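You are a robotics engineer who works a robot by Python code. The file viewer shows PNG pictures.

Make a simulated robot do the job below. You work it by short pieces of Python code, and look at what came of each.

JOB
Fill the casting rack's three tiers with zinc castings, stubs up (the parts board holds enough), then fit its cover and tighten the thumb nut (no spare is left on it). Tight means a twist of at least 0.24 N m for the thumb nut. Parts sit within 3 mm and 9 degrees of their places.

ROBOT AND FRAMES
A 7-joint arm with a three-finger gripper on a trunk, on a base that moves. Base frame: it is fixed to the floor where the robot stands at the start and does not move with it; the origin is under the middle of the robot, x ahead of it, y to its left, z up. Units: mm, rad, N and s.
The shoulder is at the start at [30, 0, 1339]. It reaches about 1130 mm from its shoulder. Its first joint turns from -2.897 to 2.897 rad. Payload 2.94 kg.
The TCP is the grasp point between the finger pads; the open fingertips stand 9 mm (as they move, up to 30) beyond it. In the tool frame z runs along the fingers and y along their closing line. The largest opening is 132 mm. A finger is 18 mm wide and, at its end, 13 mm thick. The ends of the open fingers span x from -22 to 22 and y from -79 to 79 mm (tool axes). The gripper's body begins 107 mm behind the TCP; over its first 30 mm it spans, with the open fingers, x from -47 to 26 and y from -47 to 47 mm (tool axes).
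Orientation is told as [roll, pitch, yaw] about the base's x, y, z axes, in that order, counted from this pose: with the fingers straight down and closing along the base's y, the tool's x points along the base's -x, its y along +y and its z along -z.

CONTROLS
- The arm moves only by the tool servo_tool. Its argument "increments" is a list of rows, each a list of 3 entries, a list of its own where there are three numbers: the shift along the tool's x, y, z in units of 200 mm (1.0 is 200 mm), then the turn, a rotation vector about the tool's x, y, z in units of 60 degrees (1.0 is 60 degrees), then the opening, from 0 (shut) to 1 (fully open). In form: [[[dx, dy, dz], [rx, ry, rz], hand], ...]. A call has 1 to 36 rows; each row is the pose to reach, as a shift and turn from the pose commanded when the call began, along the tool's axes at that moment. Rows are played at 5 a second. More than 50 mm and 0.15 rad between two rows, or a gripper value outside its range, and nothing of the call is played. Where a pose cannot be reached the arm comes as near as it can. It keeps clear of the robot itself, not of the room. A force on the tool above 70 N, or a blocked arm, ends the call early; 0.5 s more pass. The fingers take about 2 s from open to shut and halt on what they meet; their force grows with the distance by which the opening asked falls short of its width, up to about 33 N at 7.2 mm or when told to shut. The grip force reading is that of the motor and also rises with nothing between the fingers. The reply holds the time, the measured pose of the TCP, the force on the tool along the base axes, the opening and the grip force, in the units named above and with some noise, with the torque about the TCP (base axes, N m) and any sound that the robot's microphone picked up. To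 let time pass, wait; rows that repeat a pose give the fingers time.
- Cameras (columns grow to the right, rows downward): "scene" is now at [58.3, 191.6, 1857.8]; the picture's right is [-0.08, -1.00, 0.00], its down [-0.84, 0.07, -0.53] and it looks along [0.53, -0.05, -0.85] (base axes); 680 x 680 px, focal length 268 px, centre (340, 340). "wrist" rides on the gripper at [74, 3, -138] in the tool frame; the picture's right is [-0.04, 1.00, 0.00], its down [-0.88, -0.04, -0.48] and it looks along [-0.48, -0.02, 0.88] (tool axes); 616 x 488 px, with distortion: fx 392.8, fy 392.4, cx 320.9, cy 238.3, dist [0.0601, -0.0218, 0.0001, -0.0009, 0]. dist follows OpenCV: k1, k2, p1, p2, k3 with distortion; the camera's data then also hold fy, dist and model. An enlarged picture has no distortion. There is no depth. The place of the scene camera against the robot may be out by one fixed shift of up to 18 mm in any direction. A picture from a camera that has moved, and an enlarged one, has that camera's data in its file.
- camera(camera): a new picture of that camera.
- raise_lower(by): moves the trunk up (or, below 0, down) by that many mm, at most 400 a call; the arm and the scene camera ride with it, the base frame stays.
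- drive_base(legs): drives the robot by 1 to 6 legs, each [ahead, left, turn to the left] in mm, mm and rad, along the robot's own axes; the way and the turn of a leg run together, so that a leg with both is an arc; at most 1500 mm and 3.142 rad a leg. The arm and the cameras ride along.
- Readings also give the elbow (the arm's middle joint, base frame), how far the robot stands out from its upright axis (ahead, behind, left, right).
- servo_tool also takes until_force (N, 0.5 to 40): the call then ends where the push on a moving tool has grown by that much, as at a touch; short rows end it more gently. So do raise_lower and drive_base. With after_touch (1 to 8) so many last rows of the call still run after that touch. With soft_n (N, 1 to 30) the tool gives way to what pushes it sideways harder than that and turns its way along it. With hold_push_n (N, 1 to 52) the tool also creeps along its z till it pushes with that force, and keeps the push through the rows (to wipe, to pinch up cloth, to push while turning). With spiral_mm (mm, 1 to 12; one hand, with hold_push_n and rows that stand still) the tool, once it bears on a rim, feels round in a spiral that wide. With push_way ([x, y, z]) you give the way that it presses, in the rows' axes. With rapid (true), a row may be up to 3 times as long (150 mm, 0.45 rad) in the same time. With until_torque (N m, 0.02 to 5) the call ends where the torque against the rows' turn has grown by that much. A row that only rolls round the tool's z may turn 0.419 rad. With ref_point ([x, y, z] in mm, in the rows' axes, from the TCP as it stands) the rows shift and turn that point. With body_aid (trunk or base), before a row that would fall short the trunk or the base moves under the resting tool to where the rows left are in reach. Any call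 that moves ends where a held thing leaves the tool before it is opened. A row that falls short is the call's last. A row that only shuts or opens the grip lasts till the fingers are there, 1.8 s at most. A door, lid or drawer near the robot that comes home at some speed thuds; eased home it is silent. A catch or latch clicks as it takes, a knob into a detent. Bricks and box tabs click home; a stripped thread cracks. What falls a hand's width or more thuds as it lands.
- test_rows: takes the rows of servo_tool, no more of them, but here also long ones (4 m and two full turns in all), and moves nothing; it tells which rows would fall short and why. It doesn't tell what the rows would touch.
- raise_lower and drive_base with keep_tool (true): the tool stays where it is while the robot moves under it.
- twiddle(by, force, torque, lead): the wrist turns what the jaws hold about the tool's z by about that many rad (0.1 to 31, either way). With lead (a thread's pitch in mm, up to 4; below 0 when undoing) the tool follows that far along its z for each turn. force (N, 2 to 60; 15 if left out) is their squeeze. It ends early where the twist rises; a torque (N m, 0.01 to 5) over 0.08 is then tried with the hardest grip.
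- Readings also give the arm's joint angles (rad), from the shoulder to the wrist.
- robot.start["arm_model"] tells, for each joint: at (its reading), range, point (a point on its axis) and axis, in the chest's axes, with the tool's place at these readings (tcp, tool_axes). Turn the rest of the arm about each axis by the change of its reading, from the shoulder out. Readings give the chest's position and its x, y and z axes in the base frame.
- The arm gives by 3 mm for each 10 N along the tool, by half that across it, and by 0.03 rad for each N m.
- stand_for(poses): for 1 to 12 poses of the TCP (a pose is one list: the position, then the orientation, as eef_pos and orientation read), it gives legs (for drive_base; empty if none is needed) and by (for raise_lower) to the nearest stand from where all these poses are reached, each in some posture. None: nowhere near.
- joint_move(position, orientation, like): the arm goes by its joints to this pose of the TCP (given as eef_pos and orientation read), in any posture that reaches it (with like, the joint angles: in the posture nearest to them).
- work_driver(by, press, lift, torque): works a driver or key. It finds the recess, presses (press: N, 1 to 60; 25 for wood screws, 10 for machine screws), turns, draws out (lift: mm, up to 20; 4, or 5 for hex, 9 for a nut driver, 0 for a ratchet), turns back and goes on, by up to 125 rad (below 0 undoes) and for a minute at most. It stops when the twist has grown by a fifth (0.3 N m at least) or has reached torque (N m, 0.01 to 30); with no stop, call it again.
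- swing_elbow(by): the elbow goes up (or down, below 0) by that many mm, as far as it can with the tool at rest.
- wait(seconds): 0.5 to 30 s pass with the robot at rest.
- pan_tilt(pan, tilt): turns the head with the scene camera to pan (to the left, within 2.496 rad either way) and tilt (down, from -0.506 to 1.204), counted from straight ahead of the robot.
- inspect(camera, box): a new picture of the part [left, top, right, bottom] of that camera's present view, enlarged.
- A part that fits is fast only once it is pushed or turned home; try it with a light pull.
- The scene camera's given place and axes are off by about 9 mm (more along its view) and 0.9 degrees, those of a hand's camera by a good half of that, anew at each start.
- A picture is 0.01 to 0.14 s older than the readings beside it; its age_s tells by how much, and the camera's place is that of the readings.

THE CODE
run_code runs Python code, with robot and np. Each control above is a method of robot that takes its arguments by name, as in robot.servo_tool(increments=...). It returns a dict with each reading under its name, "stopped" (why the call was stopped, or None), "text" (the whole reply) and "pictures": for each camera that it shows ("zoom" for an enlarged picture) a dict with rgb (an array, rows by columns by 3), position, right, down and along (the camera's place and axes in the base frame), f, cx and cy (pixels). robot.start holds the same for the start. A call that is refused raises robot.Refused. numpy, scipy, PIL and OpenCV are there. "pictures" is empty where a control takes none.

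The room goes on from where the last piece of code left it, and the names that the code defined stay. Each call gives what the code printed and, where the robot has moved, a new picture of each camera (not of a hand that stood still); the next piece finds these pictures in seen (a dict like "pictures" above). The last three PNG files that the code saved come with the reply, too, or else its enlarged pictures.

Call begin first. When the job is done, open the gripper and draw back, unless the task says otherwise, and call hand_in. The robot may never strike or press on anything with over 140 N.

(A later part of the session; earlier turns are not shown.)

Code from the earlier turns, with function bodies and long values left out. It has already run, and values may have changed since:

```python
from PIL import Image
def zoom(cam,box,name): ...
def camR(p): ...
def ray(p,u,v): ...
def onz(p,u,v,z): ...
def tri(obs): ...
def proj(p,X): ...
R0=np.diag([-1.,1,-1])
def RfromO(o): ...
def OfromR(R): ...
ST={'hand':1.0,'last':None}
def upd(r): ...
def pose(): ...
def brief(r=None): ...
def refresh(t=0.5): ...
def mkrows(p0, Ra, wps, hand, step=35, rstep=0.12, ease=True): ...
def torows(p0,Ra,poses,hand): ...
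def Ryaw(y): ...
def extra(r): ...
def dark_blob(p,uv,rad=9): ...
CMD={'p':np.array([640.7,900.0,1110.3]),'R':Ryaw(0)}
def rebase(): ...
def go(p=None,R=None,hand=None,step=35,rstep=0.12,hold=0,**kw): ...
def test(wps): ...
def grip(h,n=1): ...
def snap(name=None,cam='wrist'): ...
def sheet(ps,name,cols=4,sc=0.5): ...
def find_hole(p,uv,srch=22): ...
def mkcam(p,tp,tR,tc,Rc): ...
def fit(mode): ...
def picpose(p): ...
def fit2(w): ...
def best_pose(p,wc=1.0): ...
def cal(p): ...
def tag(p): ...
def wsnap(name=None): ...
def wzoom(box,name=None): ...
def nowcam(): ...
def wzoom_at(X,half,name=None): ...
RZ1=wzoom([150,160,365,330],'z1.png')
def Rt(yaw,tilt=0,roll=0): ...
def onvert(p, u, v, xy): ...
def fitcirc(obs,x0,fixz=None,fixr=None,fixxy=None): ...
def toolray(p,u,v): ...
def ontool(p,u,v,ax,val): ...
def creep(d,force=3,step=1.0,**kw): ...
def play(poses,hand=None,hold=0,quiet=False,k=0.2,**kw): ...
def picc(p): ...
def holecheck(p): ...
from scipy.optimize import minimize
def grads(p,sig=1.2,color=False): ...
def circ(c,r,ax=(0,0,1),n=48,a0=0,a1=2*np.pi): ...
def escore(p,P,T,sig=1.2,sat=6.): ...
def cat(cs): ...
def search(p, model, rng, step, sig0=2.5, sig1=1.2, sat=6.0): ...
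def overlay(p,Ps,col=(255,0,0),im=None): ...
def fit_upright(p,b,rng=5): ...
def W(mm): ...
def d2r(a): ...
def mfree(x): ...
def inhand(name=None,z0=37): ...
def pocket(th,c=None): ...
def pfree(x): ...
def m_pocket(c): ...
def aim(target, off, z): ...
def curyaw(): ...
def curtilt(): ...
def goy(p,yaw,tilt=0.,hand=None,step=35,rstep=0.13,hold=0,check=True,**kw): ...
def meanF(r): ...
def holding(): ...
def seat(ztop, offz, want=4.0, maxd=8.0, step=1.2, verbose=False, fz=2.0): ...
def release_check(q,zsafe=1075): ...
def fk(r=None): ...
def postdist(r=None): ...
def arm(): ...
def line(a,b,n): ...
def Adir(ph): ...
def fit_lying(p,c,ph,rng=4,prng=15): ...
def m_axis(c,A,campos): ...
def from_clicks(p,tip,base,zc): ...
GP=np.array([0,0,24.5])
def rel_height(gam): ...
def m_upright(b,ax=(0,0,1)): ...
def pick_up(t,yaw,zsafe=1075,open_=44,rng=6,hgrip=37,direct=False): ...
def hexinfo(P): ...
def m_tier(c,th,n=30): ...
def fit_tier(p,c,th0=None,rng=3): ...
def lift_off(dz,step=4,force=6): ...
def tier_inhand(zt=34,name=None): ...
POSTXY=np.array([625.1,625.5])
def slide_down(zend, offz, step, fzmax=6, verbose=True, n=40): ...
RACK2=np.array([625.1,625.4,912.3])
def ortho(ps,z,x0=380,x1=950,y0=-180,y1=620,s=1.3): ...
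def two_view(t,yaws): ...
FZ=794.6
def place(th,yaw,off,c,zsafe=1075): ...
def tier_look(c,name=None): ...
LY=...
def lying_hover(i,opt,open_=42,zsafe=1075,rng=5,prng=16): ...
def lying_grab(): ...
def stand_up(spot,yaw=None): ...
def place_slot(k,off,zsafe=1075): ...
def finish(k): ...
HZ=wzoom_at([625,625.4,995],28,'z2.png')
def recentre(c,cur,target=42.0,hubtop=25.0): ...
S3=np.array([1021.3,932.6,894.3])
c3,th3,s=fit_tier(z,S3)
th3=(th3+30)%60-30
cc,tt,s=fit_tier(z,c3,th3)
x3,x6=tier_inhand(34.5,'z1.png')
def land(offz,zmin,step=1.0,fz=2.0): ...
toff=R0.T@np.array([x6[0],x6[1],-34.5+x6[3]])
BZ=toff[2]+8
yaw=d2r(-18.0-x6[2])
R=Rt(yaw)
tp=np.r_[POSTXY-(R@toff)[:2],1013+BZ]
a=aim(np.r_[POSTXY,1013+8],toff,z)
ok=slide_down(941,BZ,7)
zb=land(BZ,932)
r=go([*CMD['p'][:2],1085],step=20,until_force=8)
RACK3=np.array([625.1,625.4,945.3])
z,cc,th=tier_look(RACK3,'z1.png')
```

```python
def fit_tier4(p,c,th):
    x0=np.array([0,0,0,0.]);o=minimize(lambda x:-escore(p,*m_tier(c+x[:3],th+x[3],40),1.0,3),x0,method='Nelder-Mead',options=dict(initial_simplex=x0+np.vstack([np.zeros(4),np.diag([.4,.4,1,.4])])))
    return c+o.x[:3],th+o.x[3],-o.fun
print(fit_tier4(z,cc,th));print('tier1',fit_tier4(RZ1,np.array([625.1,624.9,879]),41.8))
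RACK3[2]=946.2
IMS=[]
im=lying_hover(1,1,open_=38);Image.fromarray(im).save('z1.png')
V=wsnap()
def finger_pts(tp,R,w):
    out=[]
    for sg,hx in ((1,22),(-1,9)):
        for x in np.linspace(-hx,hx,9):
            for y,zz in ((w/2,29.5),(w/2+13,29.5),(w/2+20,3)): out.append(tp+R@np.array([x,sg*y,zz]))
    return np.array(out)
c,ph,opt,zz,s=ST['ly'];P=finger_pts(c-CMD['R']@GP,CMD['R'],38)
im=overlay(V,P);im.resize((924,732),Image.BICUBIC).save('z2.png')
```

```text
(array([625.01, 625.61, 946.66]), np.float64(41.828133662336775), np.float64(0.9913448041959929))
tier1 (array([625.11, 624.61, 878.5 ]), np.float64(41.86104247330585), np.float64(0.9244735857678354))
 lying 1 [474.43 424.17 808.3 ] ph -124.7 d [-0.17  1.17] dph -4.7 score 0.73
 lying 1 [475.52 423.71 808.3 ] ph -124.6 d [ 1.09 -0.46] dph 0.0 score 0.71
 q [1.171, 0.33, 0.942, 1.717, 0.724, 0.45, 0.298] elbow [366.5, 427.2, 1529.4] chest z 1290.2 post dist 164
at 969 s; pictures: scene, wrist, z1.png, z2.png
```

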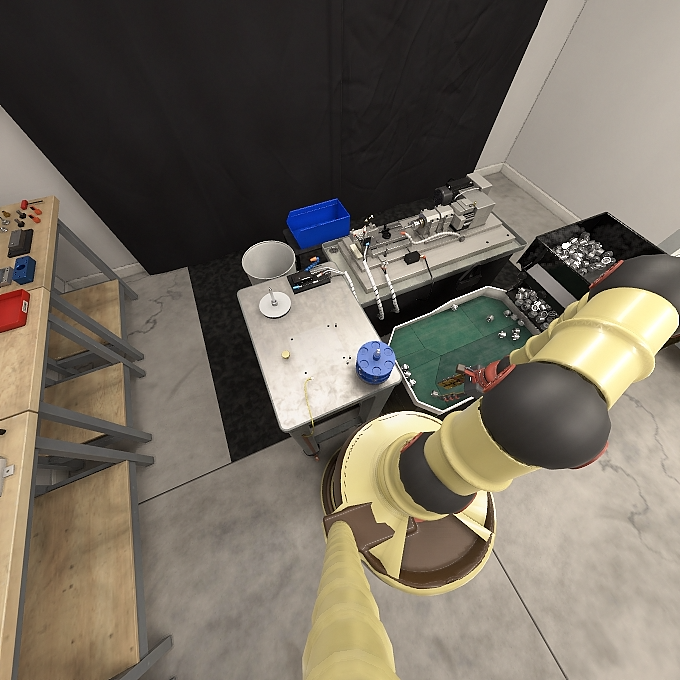

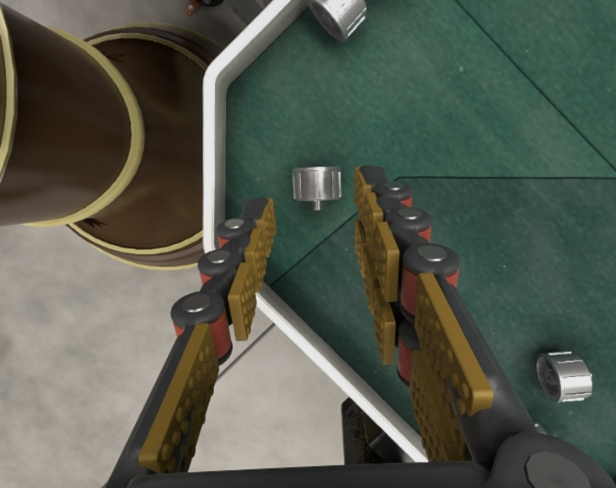

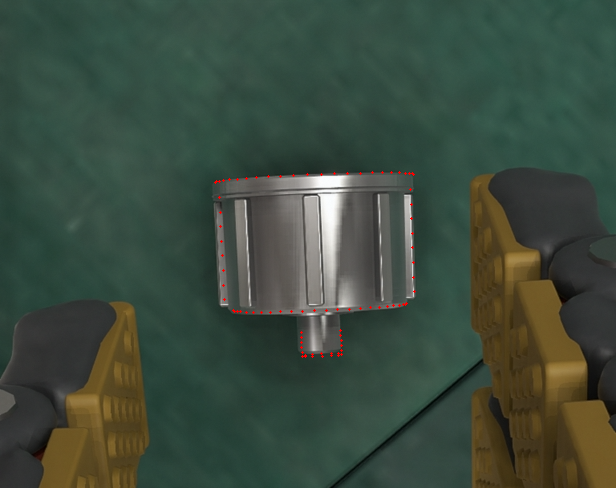

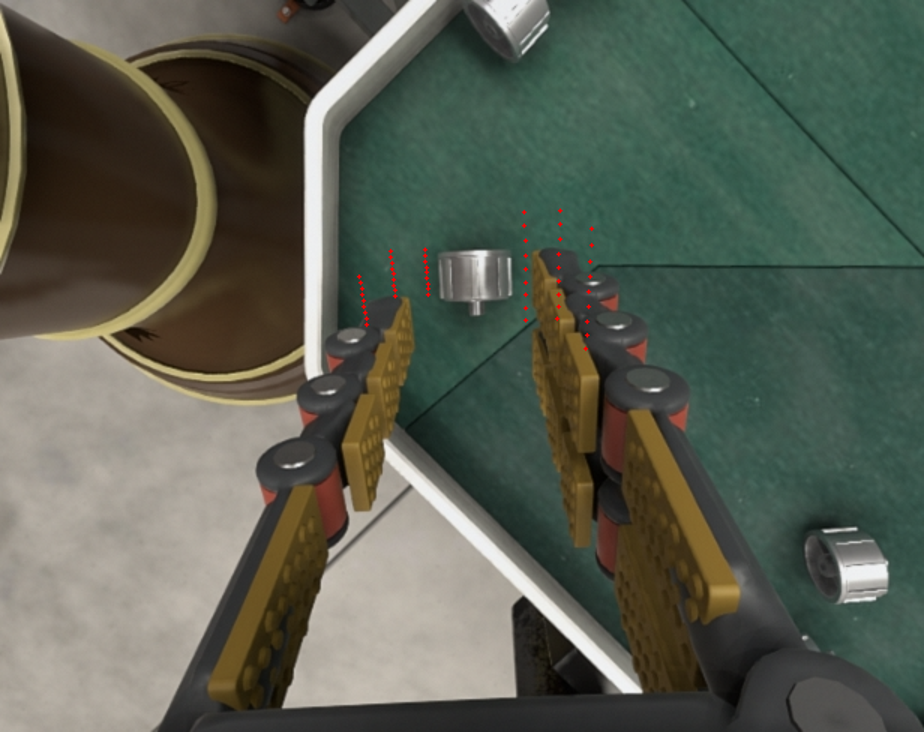

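```python
RACK3[2]=946.5
def footprint(w,name):
    V=wsnap();c,ph,opt,zz,s=ST['ly'];P=finger_pts(c-CMD['R']@GP,CMD['R'],w)
    z=wzoom([200,90,440,280]);overlay(z,P).save(name)
IMS=[]
finish(0)
im=lying_hover(5,1,open_=37);IMS.append(im);sheet(IMS,'z1.png',3,0.5);footprint(37,'z2.png')
```

```text
grab F0 [-0.31 -0.08 -0.32] F [ 0.1  -0.08  0.14] w 27.1 gf 24.5
 held d [-0.57  0.33] dph 0.2 score 0.60 w 27.1
 release dz -1.7 True
 found [660.01 241.2  794.6 ] d [ 0.67 -0.14] score 0.96
 held [-0.25 -0.18 37.  ] score 0.93 w 27.3 gf 18.7
 pocket d [-0.26 -0.27] score 0.71 tier turn -0.5
 depth 5.2 F [-0.22  0.4   3.01] shift [0. 0.]
 seat [0.47 0.06] score 0.97
 lying 5 [523.27 244.92 808.3 ] ph -30.5 d [-1.33  0.32] dph -0.5 score 0.79
 q [0.946, 0.77, 0.567, 1.265, -0.183, 0.864, -0.279] elbow [475.8, 393.6, 1462.7] chest z 1290.8 post dist 202
at 1034 s; pictures: scene, wrist, z1.png, z2.png
```

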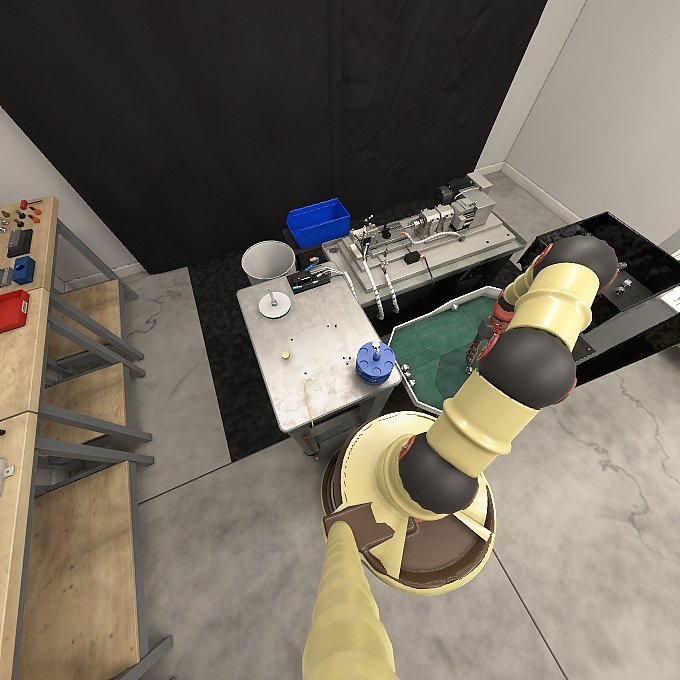

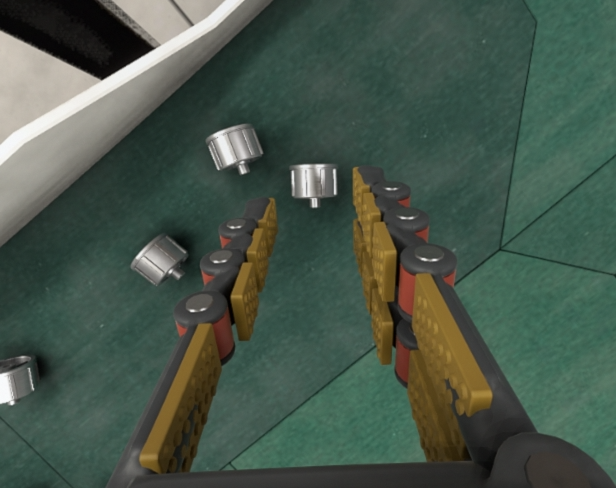

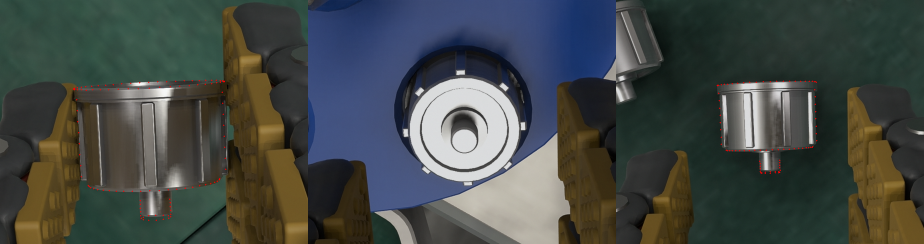

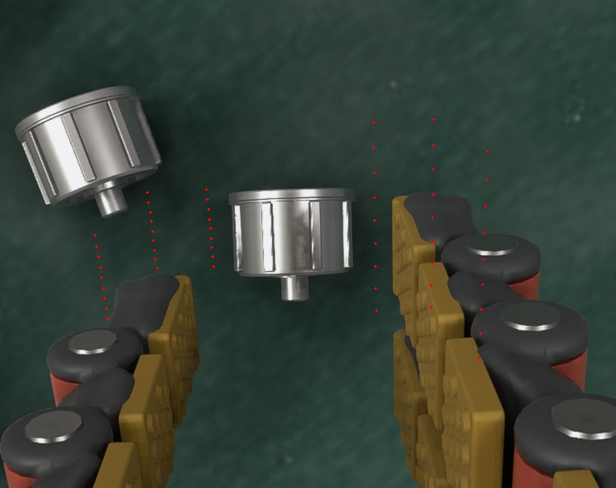

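```python
IMS=[]
finish(1)
im=lying_hover(6,1,open_=40);IMS.append(im);sheet(IMS,'z1.png',3,0.5)
```

```text
grab F0 [ 0.07 -0.02 -0.05] F [ 0.27 -0.1   0.1 ] w 27.5 gf 25.4
 held d [-1.02 -0.72] dph 2.1 score 0.51 w 27.5
 release dz -0.4 True
 found [660.34 239.77 794.6 ] d [ 1.   -1.57] score 0.95
 held [-0.04 -0.16 37.  ] score 0.92 w 26.6 gf 18.6
 pocket d [-1.07 -0.52] score 0.62 tier turn -1.9
 depth 4.1 F [-0.2   0.13  3.05] shift [0.18 1.6 ]
 seat [-0.64  0.64] score 0.78
 lying 6 [484.27 217.43 808.3 ] ph -12.8 d [-0.33  0.43] dph -0.8 score 0.79
 q [0.976, 0.744, 0.609, 1.297, -0.346, 0.778, -0.48] elbow [464.4, 390.0, 1474.7] chest z 1300.6 post dist 158
at 1096 s; pictures: scene, wrist, z1.png
```

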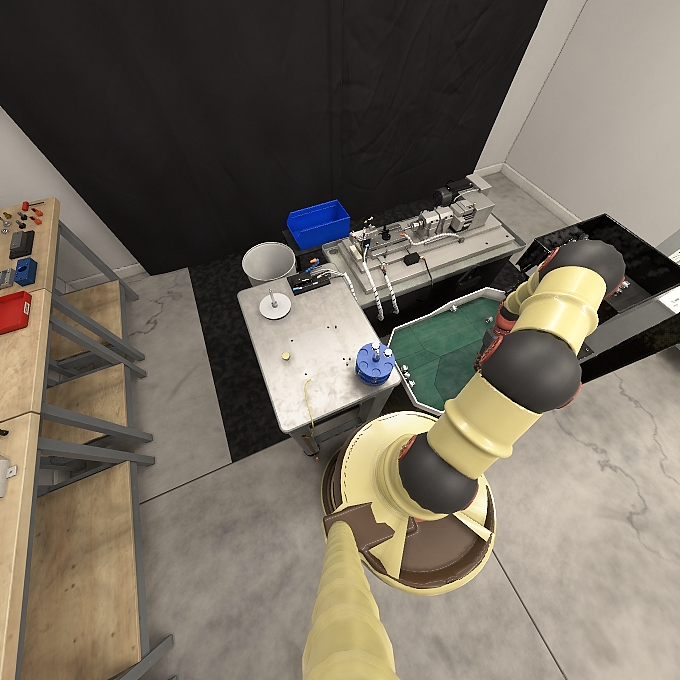

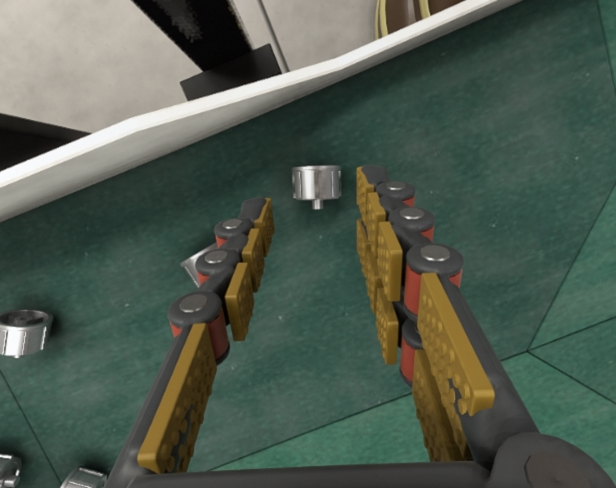

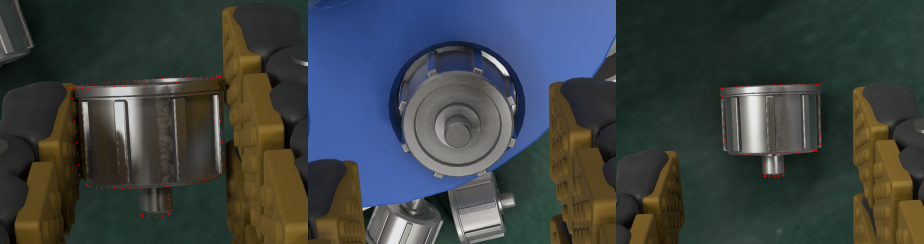

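```python
IMS=[]
finish(2)
LY[7]=(514.6,146,15)
im=lying_hover(7,1,open_=42,prng=24);IMS.append(im);sheet(IMS,'z1.png',3,0.5)
```

```text
grab F0 [ 0.03  0.25 -0.36] F [ 0.07 -0.04 -0.1 ] w 27.2 gf 24.7
 held d [ 0.29 -0.17] dph 0.1 score 0.62 w 27.2
 release dz -1.5 True
 found [659.49 241.44 794.6 ] d [0.15 0.1 ] score 0.96
 held [ 0.78 -0.31 37.  ] score 0.93 w 27.0 gf 19.0
 pocket d [ 0.15 -0.89] score 0.68 tier turn -1.9
 depth 5.0 F [ 0.4  -0.01  2.58] shift [0. 0.]
 seat [ 0.95 -0.13] score 0.97
 lying 7 [513.44 144.21 808.3 ] ph 15.5 d [-1.16 -1.79] dph 0.5 score 0.75
 q [0.953, 0.836, 0.534, 1.236, -0.504, 0.723, -0.799] elbow [479.3, 378.5, 1464.7] chest z 1308.7 post dist 186
at 1155 s; pictures: scene, wrist, z1.png
```

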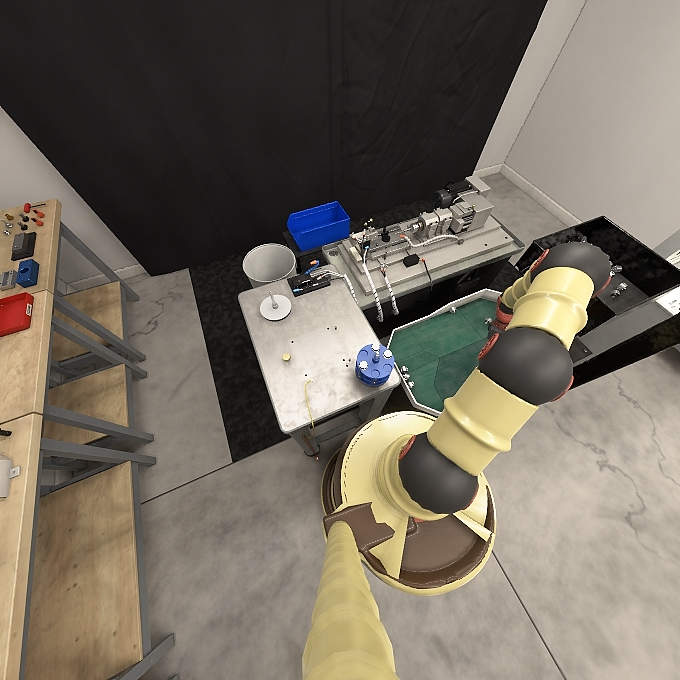

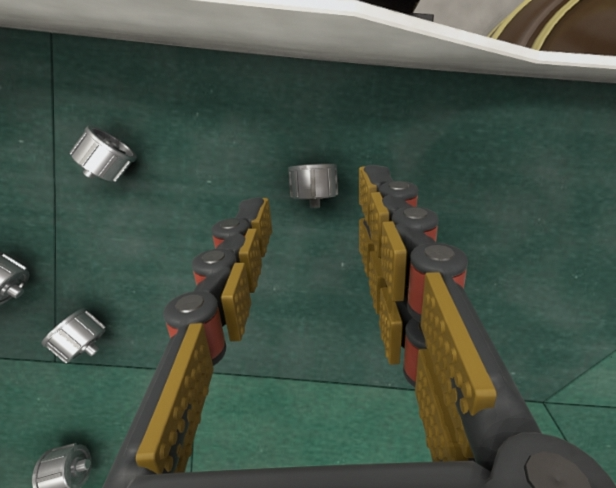

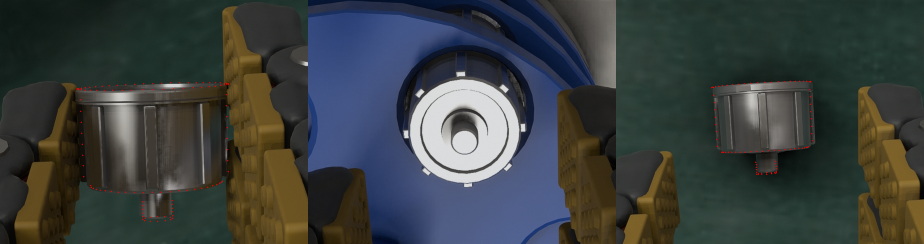

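```python
IMS=[]
finish(3)
im=lying_hover(9,1,open_=40,prng=20);IMS.append(im);sheet(IMS,'z1.png',3,0.5);footprint(40,'z2.png')
```

```text
grab F0 [-0.37  0.37 -0.07] F [0.05 0.02 0.37] w 27.3 gf 24.4
 held d [-0.37 -0.08] dph -0.7 score 0.61 w 27.3
 release dz -2.3 True
 found [659.33 241.44 794.6 ] d [-0.01  0.1 ] score 0.97
 held [ 0.15 -0.11 37.  ] score 0.90 w 26.8 gf 19.1
 pocket d [-0.31 -0.84] score 0.63 tier turn -2.4
 depth 3.8 F [0.31 0.14 3.2 ] shift [0.84 0.6 ]
 seat [ 0.79 -0.3 ] score 0.74
 lying 9 [632.48  25.38 808.3 ] ph 57.4 d [0.48 0.38] dph 7.4 score 0.73
 lying 9 [632.75  26.2  808.3 ] ph 57.3 d [0.26 0.82] dph -0.0 score 0.71
 q [0.92, 0.995, 0.447, 0.967, -0.534, 0.675, -1.508] elbow [503.3, 372.5, 1411.9] chest z 1298.6 post dist 237
at 1220 s; pictures: scene, wrist, z1.png, z2.png
```

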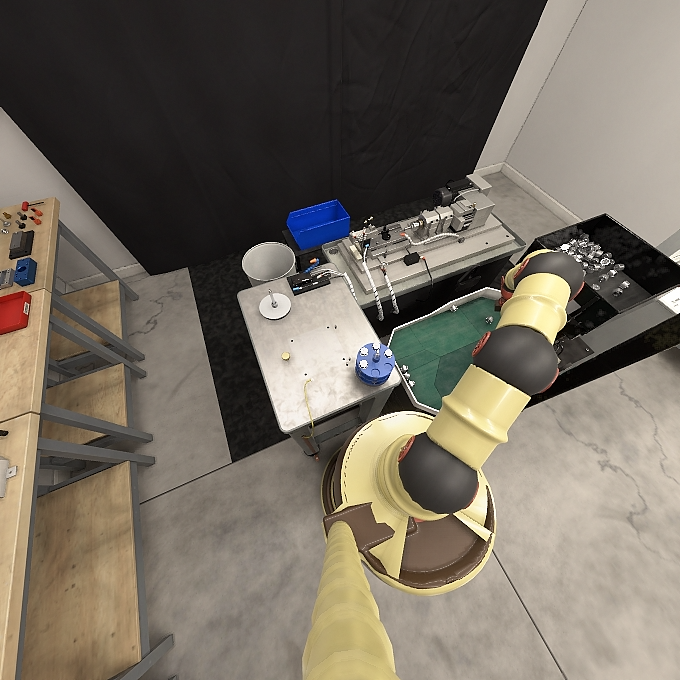

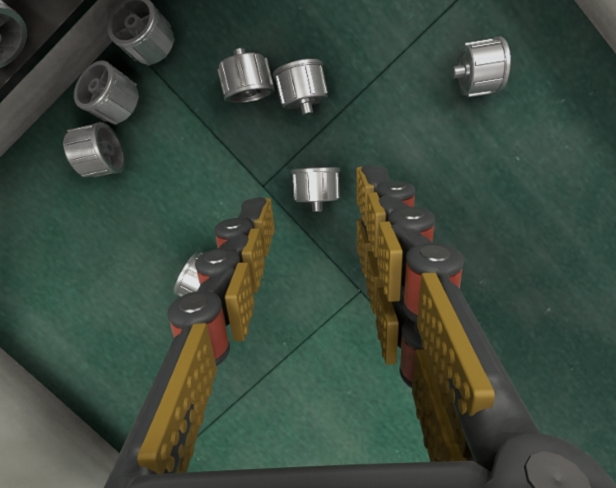

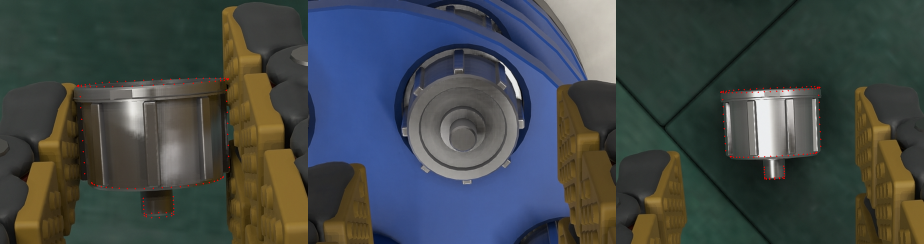

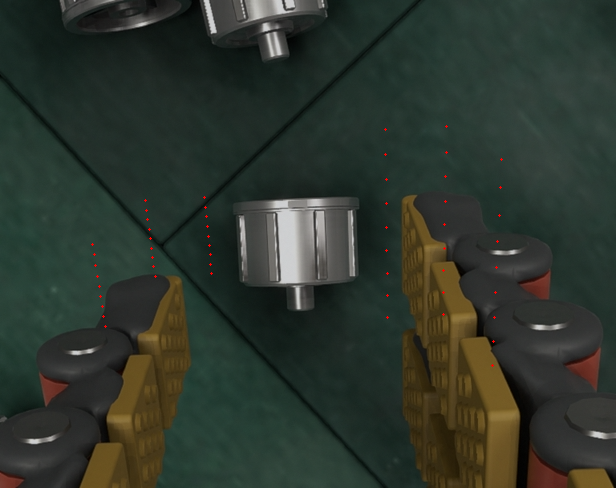

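```python
IMS=[]
finish(4)
sheet(IMS,'z1.png',3,0.5)
goy([640,330,1075],curyaw(),0,hand=W(60))
goy([715,80,940],d2r(-60),-0.2,hold=1);arm()
c=np.array([721,31.5,FZ+13.7]);z=wzoom_at(c,70);c1,ph1,s,im=fit_lying(z,c,d2r(115),5,24);print(c1,np.degrees(ph1),s);Image.fromarray(im).save('z2.png')
LY[10]=(c1[0],c1[1],np.degrees(ph1))
```

```text
grab F0 [-0.24 -0.09 -0.26] F [-0.22  0.05  0.3 ] w 27.7 gf 24.9
 held d [ 0.96 -0.7 ] dph 2.0 score 0.53 w 27.7
 release dz -0.7 True
 found [659.39 241.32 794.6 ] d [ 0.05 -0.02] score 0.95
 held [-0.59 -0.22 37.  ] score 0.92 w 27.1 gf 18.8
 pocket d [0.65 0.77] score 0.62 tier turn -3.5
 depth 4.1 F [0.02 0.17 2.66] shift [-0.58  0.2 ]
 seat [ 0.66 -0.43] score 0.95
 q [0.941, 1.211, 0.201, 0.642, 0.024, 1.281, 0.103] elbow [508.7, 347.4, 1362.1] chest z 1289.4 post dist 227
[719.53  32.45 808.3 ] 116.67163632946142 0.7250227043976459
at 1278 s; pictures: scene, wrist, z1.png, z2.png
```

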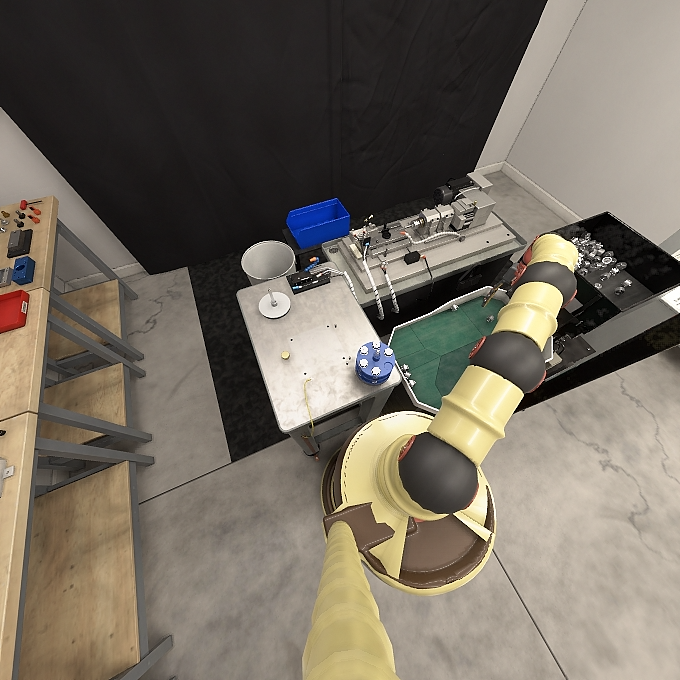

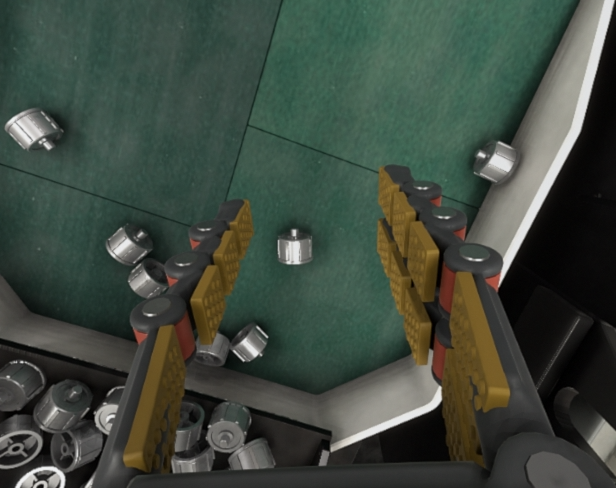

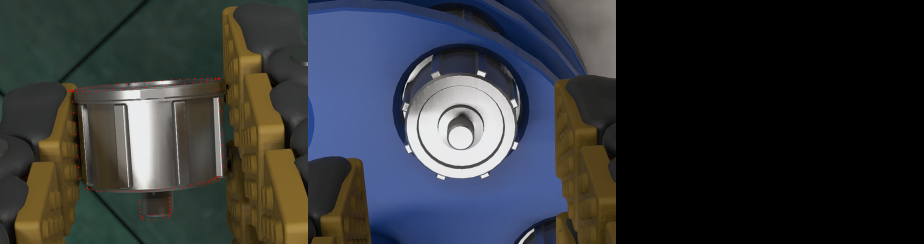

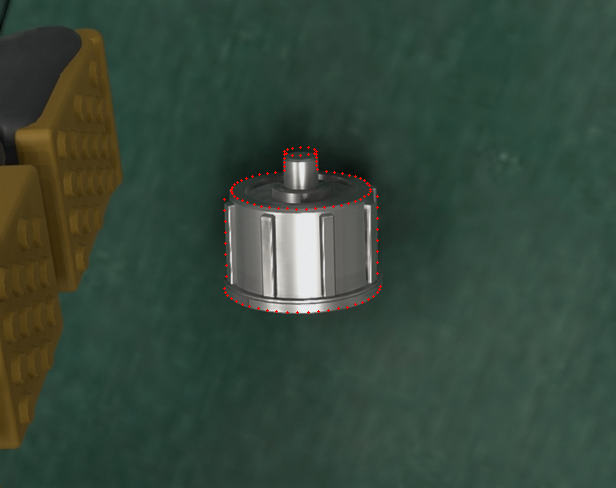

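```python
IMS=[]
goy([690,170,960],d2r(-60),0.1)
im=lying_hover(10,2,open_=42,rng=3,prng=8);IMS.append(im)
lying_grab();t,yw=stand_up([575,270,FZ],d2r(-5))
goy([t[0],t[1],FZ+37+60],yw,0,hold=1)
z=wzoom_at(t+[0,0,15],60);b,s,im=fit_upright(z,t,8);print(b-t,s);IMS.append(im);sheet(IMS,'z1.png',3,0.5)
```

```text
lying 10 [718.82  31.63 808.3 ] ph 117.9 d [-0.71 -0.82] dph 1.3 score 0.69
 q [0.939, 0.88, 0.564, 1.005, -0.166, 0.344, 0.312] elbow [488.2, 382.1, 1425.5] chest z 1289.8 post dist 228
 grab F0 [-0.11  0.16  0.04] F [-0.16  0.06  0.17] w 27.1 gf 25.1
 held d [-0.75  0.36] dph -1.3 score 0.66 w 27.1
 release dz -1.2 True
[-0.47  0.82  0.  ] 0.9755482527968085
at 1308 s; pictures: scene, wrist, z1.png
```

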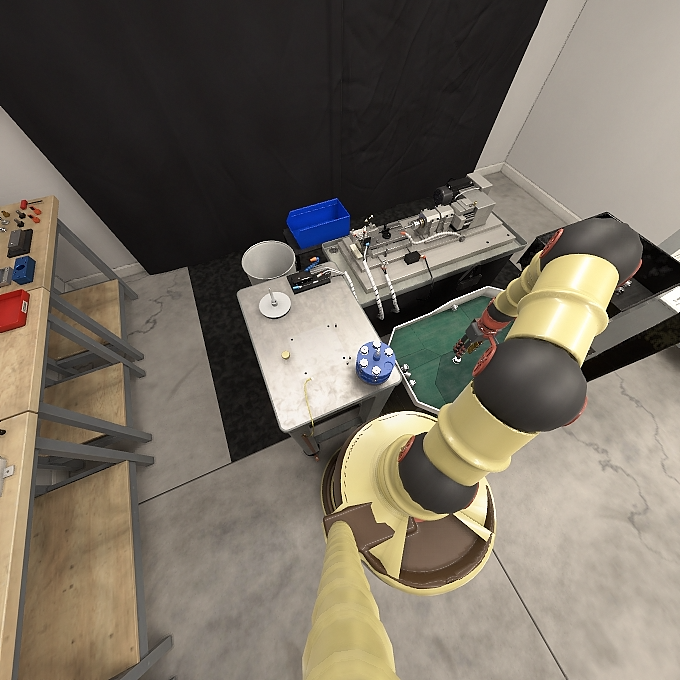

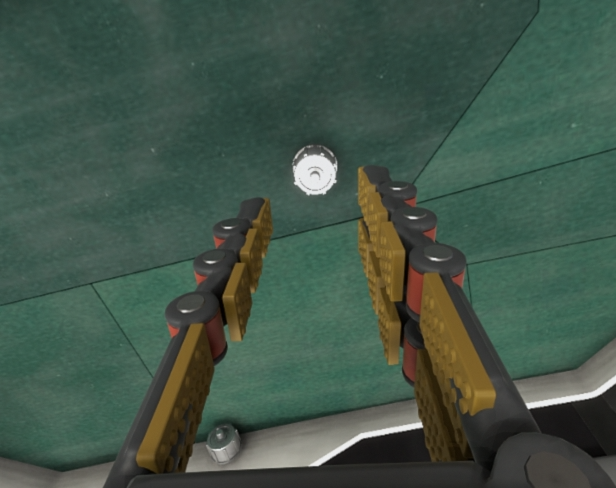

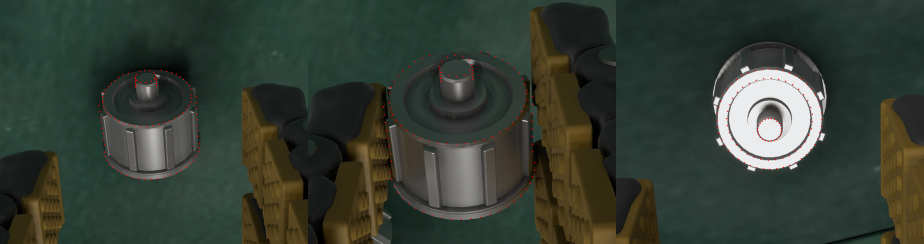

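```python
IMS=[]
off=pick_up(b,yw,direct=True);place_slot(5,off)
z,cc,th=tier_look(RACK3,'z1.png')
for k in range(6):
    q=pocket(th+60*k,cc);bb,s,im=fit_upright(z,q-[0,0,5.0],3);print(k,(bb-q)[:2],round(s,2))
```

```text
found [582.52 269.46 794.6 ] d [-0.48 -0.62] score 0.97
 held [ 0.22 -0.18 37.  ] score 0.85 w 27.0 gf 18.4
 pocket d [0.04 0.94] score 0.64 tier turn -4.3
 depth 4.0 F [-0.76 -1.03  3.78] shift [-0.45 -0.83]
 seat [-0.09  0.26] score 0.98
 tier [625.26 624.74 946.5 ] angle 37.99 score 0.97
0 [-0.18  0.37] 0.97
1 [0.08 0.15] 0.98
2 [0.16 0.61] 0.91
3 [0.31 0.86] 0.85
4 [0.32 0.85] 0.88
5 [-0.08  0.95] 0.89
at 1342 s; pictures: scene, wrist, z1.png
```

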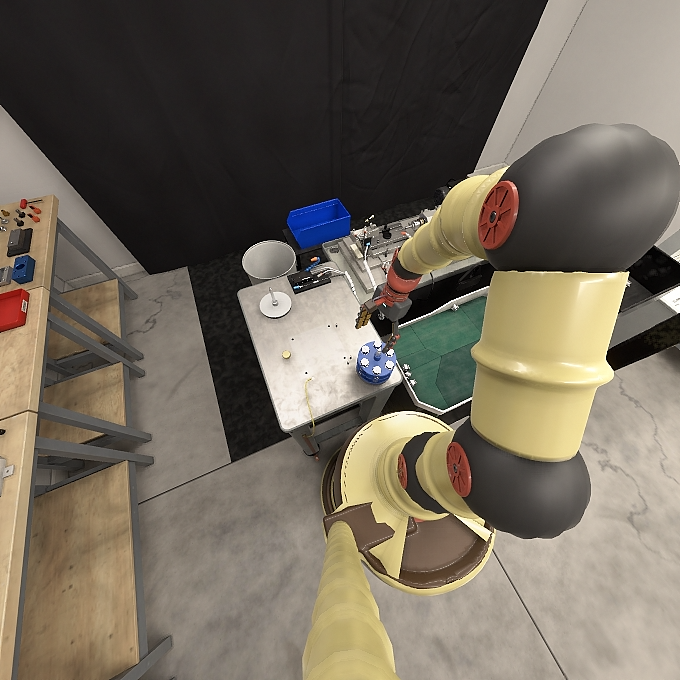

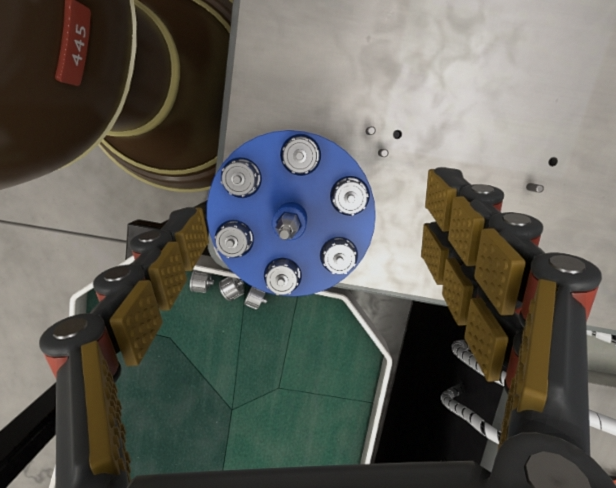

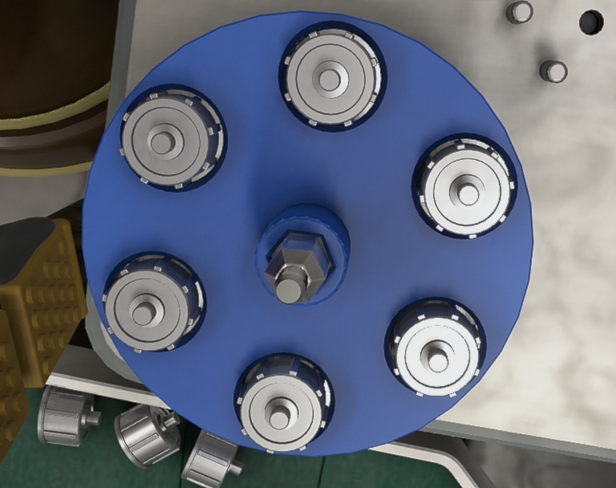

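```python
recentre(RACK3,38.0,42.3,hubtop=26)
z,cc,th=tier_look(RACK3,'z1.png')
goy([680,830,1085],-1.6,0.3)
goy([655,800,925],-1.7,0.95,hold=1);print(brief());arm()
SV=wzoom_at([625,625,925],120,'z2.png')
P=[]
for zt in (878.5,912.5,946.5):
    for k in range(6): P.append(circ(pocket(42+60*k,np.array([625.1,625.4,zt-5+24.5])),2.7,n=10)[0])
overlay(SV,np.concatenate(P)).resize((1232,976),Image.BICUBIC).save('z2.png')
```

```text
tier [625.92 625.15 946.5 ] 38.03323744920161 0.6739264874082566
t1350.1 p[625.5, 625.5, 992.2] o[-0.001, 0.0, -0.381] F[0.4, 0.7, 0.6] T[0.01, -0.06, 0.01] w25.3 gf15.8 stop=None [-0.13 -0.31 -0.12]
 in hand 3dof [-0.08  0.06  0.8 ] 0.64  6dof [-0.06  0.07  0.8  -0.14 -0.06 -0.35] 0.65
t1352.4 p[625.8, 625.8, 992.2] o[-0.001, 0.002, -0.309] F[-0.6, -2.4, 1.7] T[-0.04, 0.01, -0.04] w25.3 gf16.3 stop=None [-0.21 -0.78  1.02]
 tier [624.85 626.5  946.5 ] angle 42.77 score 0.97
t1364.8 p[654.2, 800.8, 925.8] o[-0.001, -0.951, -1.693] F[0.4, 0.5, -0.3] T[-0.03, -0.03, 0.02] w99.5 gf0.1 stop=None
 q [-0.632, 0.651, 0.754, 1.428, -0.696, 1.175, 2.902] elbow [543.2, 913.8, 1466.0] chest z 1290.2 post dist 539
at 1365 s; pictures: scene, wrist, z1.png, z2.png
```

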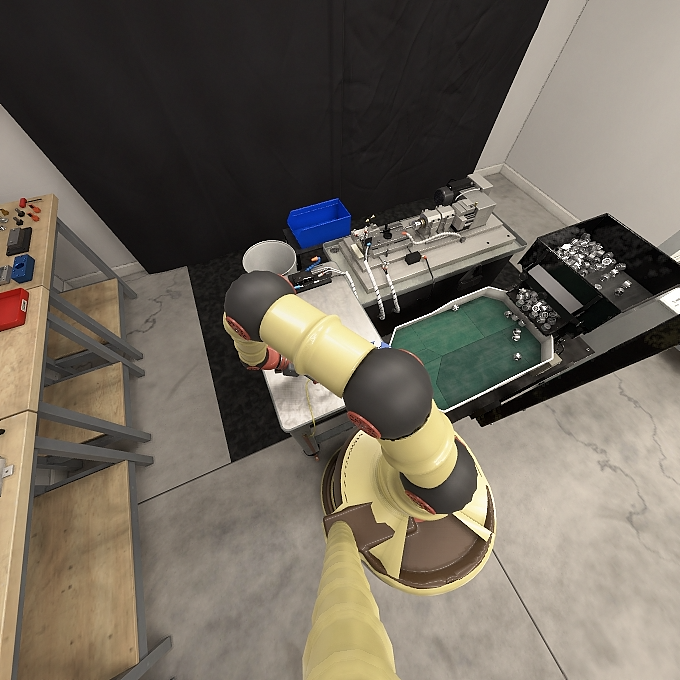

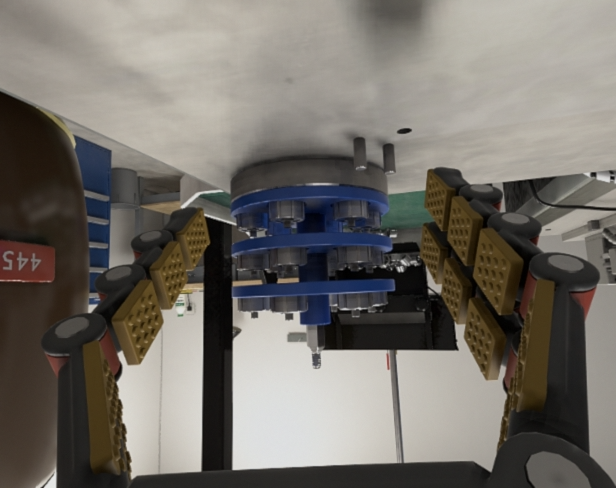

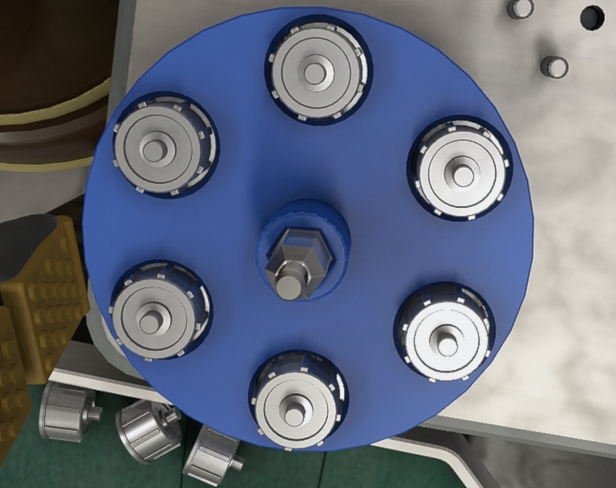

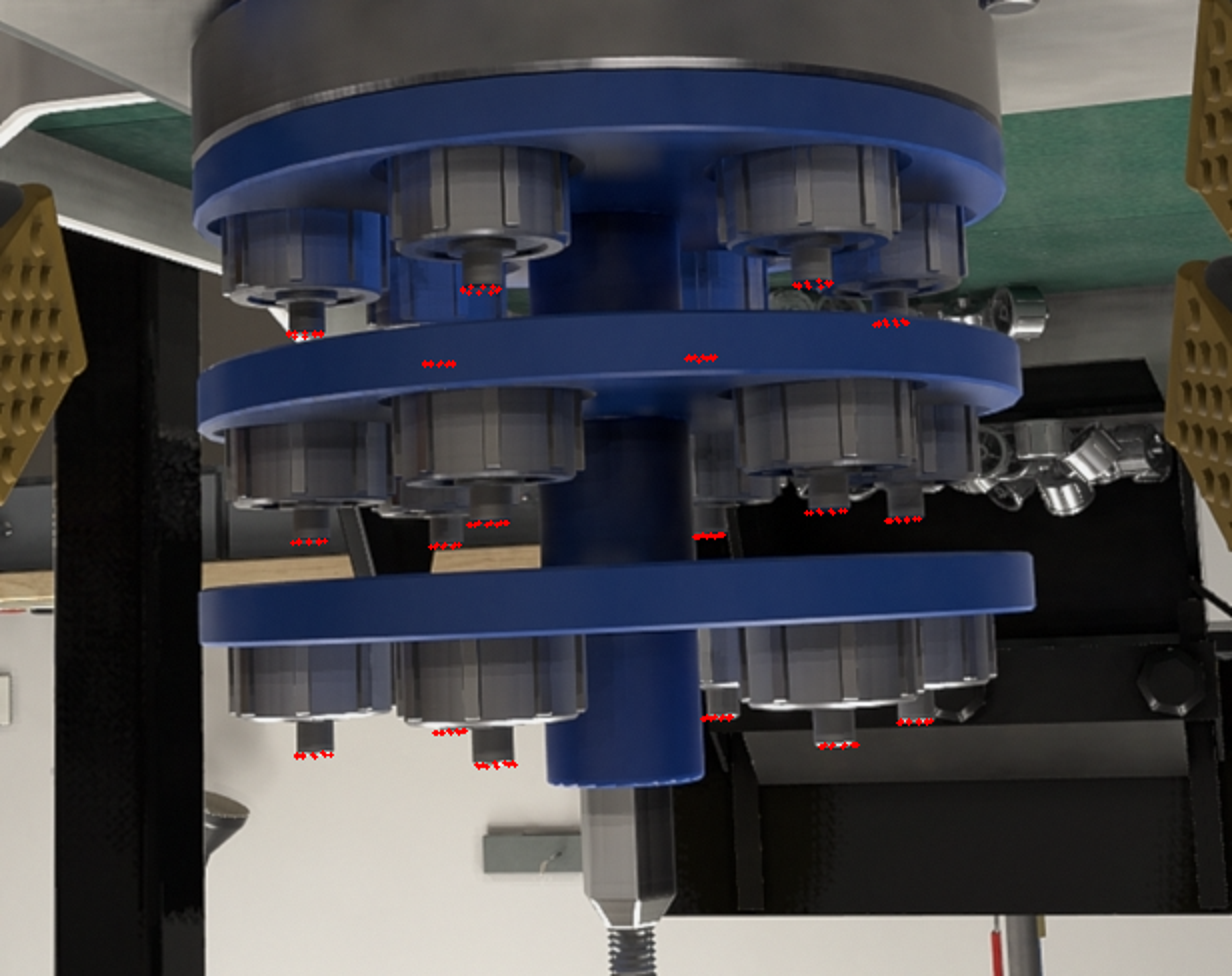

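```python
print('hub3 top',onvert(SV,626/2,783/2,POSTXY))
goy([680,830,1075],-1.4,0.3)
goy([860,880,1060],0.25,0.3);goy([890,885,945],0.25,0.7,hold=1)
CV1=wzoom_at([1021,932.5,905],125,'z1.png')
goy([900,900,1060],0.2,0.2);goy([1000,930,1040],0.1,-0.3,hold=1)
CV2=wzoom_at([1021,932.5,875],110,'z2.png');CV2b=wzoom_at([1021,932.5,895],35,'z3.png')
```

```text
hub3 top [625.41 625.45 973.22]
Traceback (most recent call last):
  File "code79", line 6, in <module>
    goy([900,900,1060],0.2,0.2);goy([1000,930,1040],0.1,-0.3,hold=1)
    ~~~^^^^^^^^^^^^^^^^^^^^^^^^
  File "code31", line 19, in goy
    if 'every row' not in tx: raise RuntimeError('reach: '+tx)
                              ^^^^^^^^^^^^^^^^^^^^^^^^^^^^^^^^
RuntimeError: reach: would fall short: row 3 (row 3: the arm can't take that pose from this posture; short by 6.0 mm and 0.017 rad; another posture of the arm reaches the last pose; with body_aid the robot looks for a place from which the rows are in reach)
at 1375 s; pictures: scene, wrist, z1.png
```

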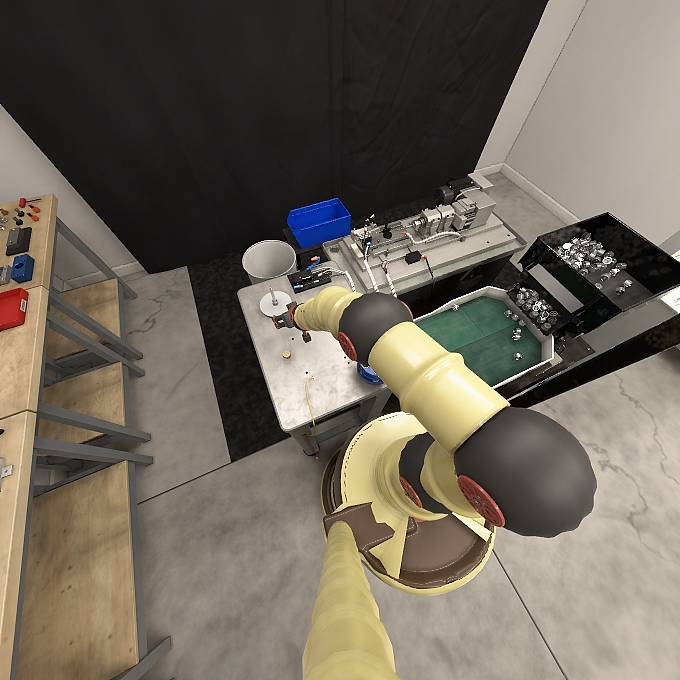

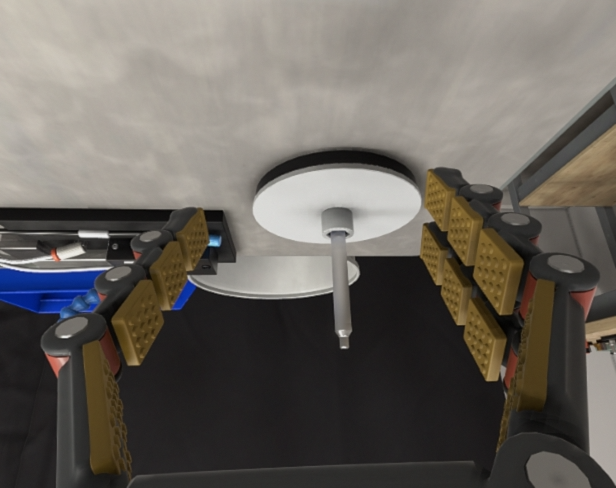

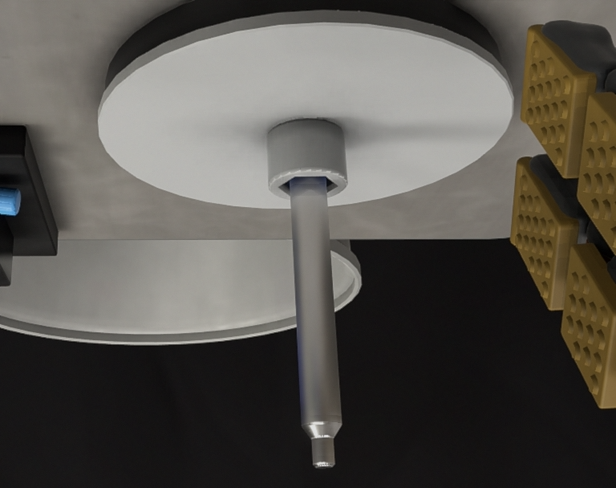

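```python
arm()
done=False
for pp,yw,tl in [([860,880,1060],0.25,0.3),([880,885,1060],0.285,0.3),([880,885,1050],0.285,0.7),([850,875,1060],0.285,0.0)]:
    try:
        goy(pp,yw,tl);print('ok',pp,yw,tl);done=True;break
    except RuntimeError as e:
        print(str(e)[:150])
        if not str(e).startswith('reach'): raise
assert done
arm()
goy([900,900,1060],0.285,0.0);arm();goy([1000,930,1040],0.1,-0.3,hold=1);arm()
CV2=wzoom_at([1021,932.5,875],110,'z2.png');CV2b=wzoom_at([1021,932.5,895],35,'z3.png')
```

```text
q [-0.29, -0.049, 1.648, 0.915, -2.768, 0.077, 2.803] elbow [453.1, 762.8, 1461.6] chest z 1286.8 post dist 536
reach: would fall short: row 4 (row 4: the arm can't take that pose from this posture; short by 15.0 mm and 0.052 rad; another posture of the arm reac
reach: would fall short: row 4 (row 4: the arm can't take that pose from this posture; short by 16.0 mm and 0.052 rad; another posture of the arm reac
ok [880, 885, 1050] 0.285 0.7
 q [-0.283, -0.211, 1.426, 1.22, -2.686, 0.0, 2.69] elbow [420.7, 750.5, 1544.9] chest z 1286.8 post dist 534
  OFF [-1.6 -1.9 -1.4] [170.   -44.03   3.8 ]
 q [-0.232, 0.703, 0.18, 1.548, -2.876, -0.639, 2.878] elbow [583.8, 780.8, 1615.0] chest z 1332.6 post dist 538
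Traceback (most recent call last):
  File "code80", line 12, in <module>
    goy([900,900,1060],0.285,0.0);arm();goy([1000,930,1040],0.1,-0.3,hold=1);arm()
                                        ~~~^^^^^^^^^^^^^^^^^^^^^^^^^^^^^^^^^
  File "code31", line 19, in goy
    if 'every row' not in tx: raise RuntimeError('reach: '+tx)
                              ^^^^^^^^^^^^^^^^^^^^^^^^^^^^^^^^
RuntimeError: reach: would fall short: row 1, 2, 3, 4, 5, 6 (row 1: joint 5 at its end (1 is at the shoulder); short by 10.0 mm and 0.192 rad; another posture of the arm reaches the last pose; with body_aid the robot looks for a place from which the rows are in reach)
at 1382 s; pictures: scene, wrist
```

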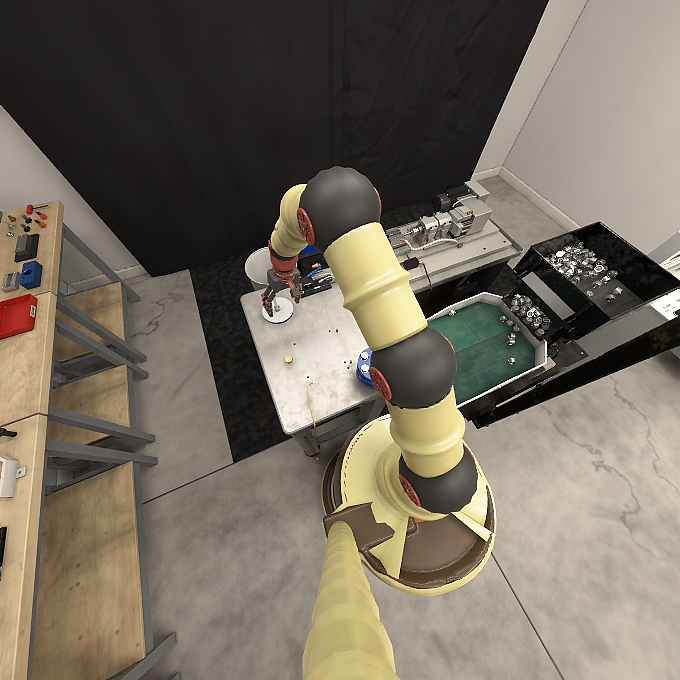

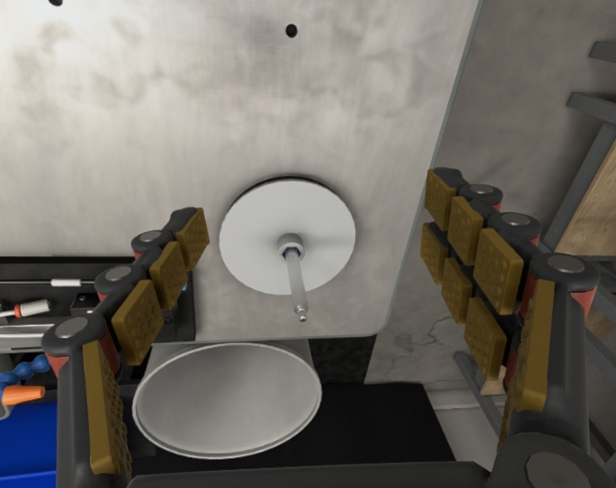

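```python
r=upd(robot.raise_lower(by=110));print(brief(),extra(r))
r=upd(robot.joint_move(position=[850,870,1190],orientation=[0,0,0.1],like=[-0.28,0.55,0.35,1.4,0.0,0.85,0.18]));print(brief(),extra(r));arm()
CMD['p']=np.array([850,870,1190.]);CMD['R']=Rt(0.1)
print(pose()[0]-CMD['p'])
```

```text
t1383.7 p[897.5, 898.0, 1165.8] o[0.154, -0.093, 0.282] F[-0.6, -0.1, 0.6] T[-0.02, 0.01, 0.01] w99.5 gf0.0 stop=None []
t1388.5 p[851.4, 870.6, 1190.0] o[-0.001, 0.004, 0.1] F[0.6, 0.3, 0.2] T[0.02, -0.01, 0.02] w99.5 gf0.0 stop=None []
 q [-0.274, 0.721, -0.082, 1.796, 0.0, 0.705, 0.173] elbow [553.6, 788.0, 1752.0] chest z 1426.8 post dist 536
[1.4 0.6 0. ]
at 1389 s; pictures: scene, wrist
```

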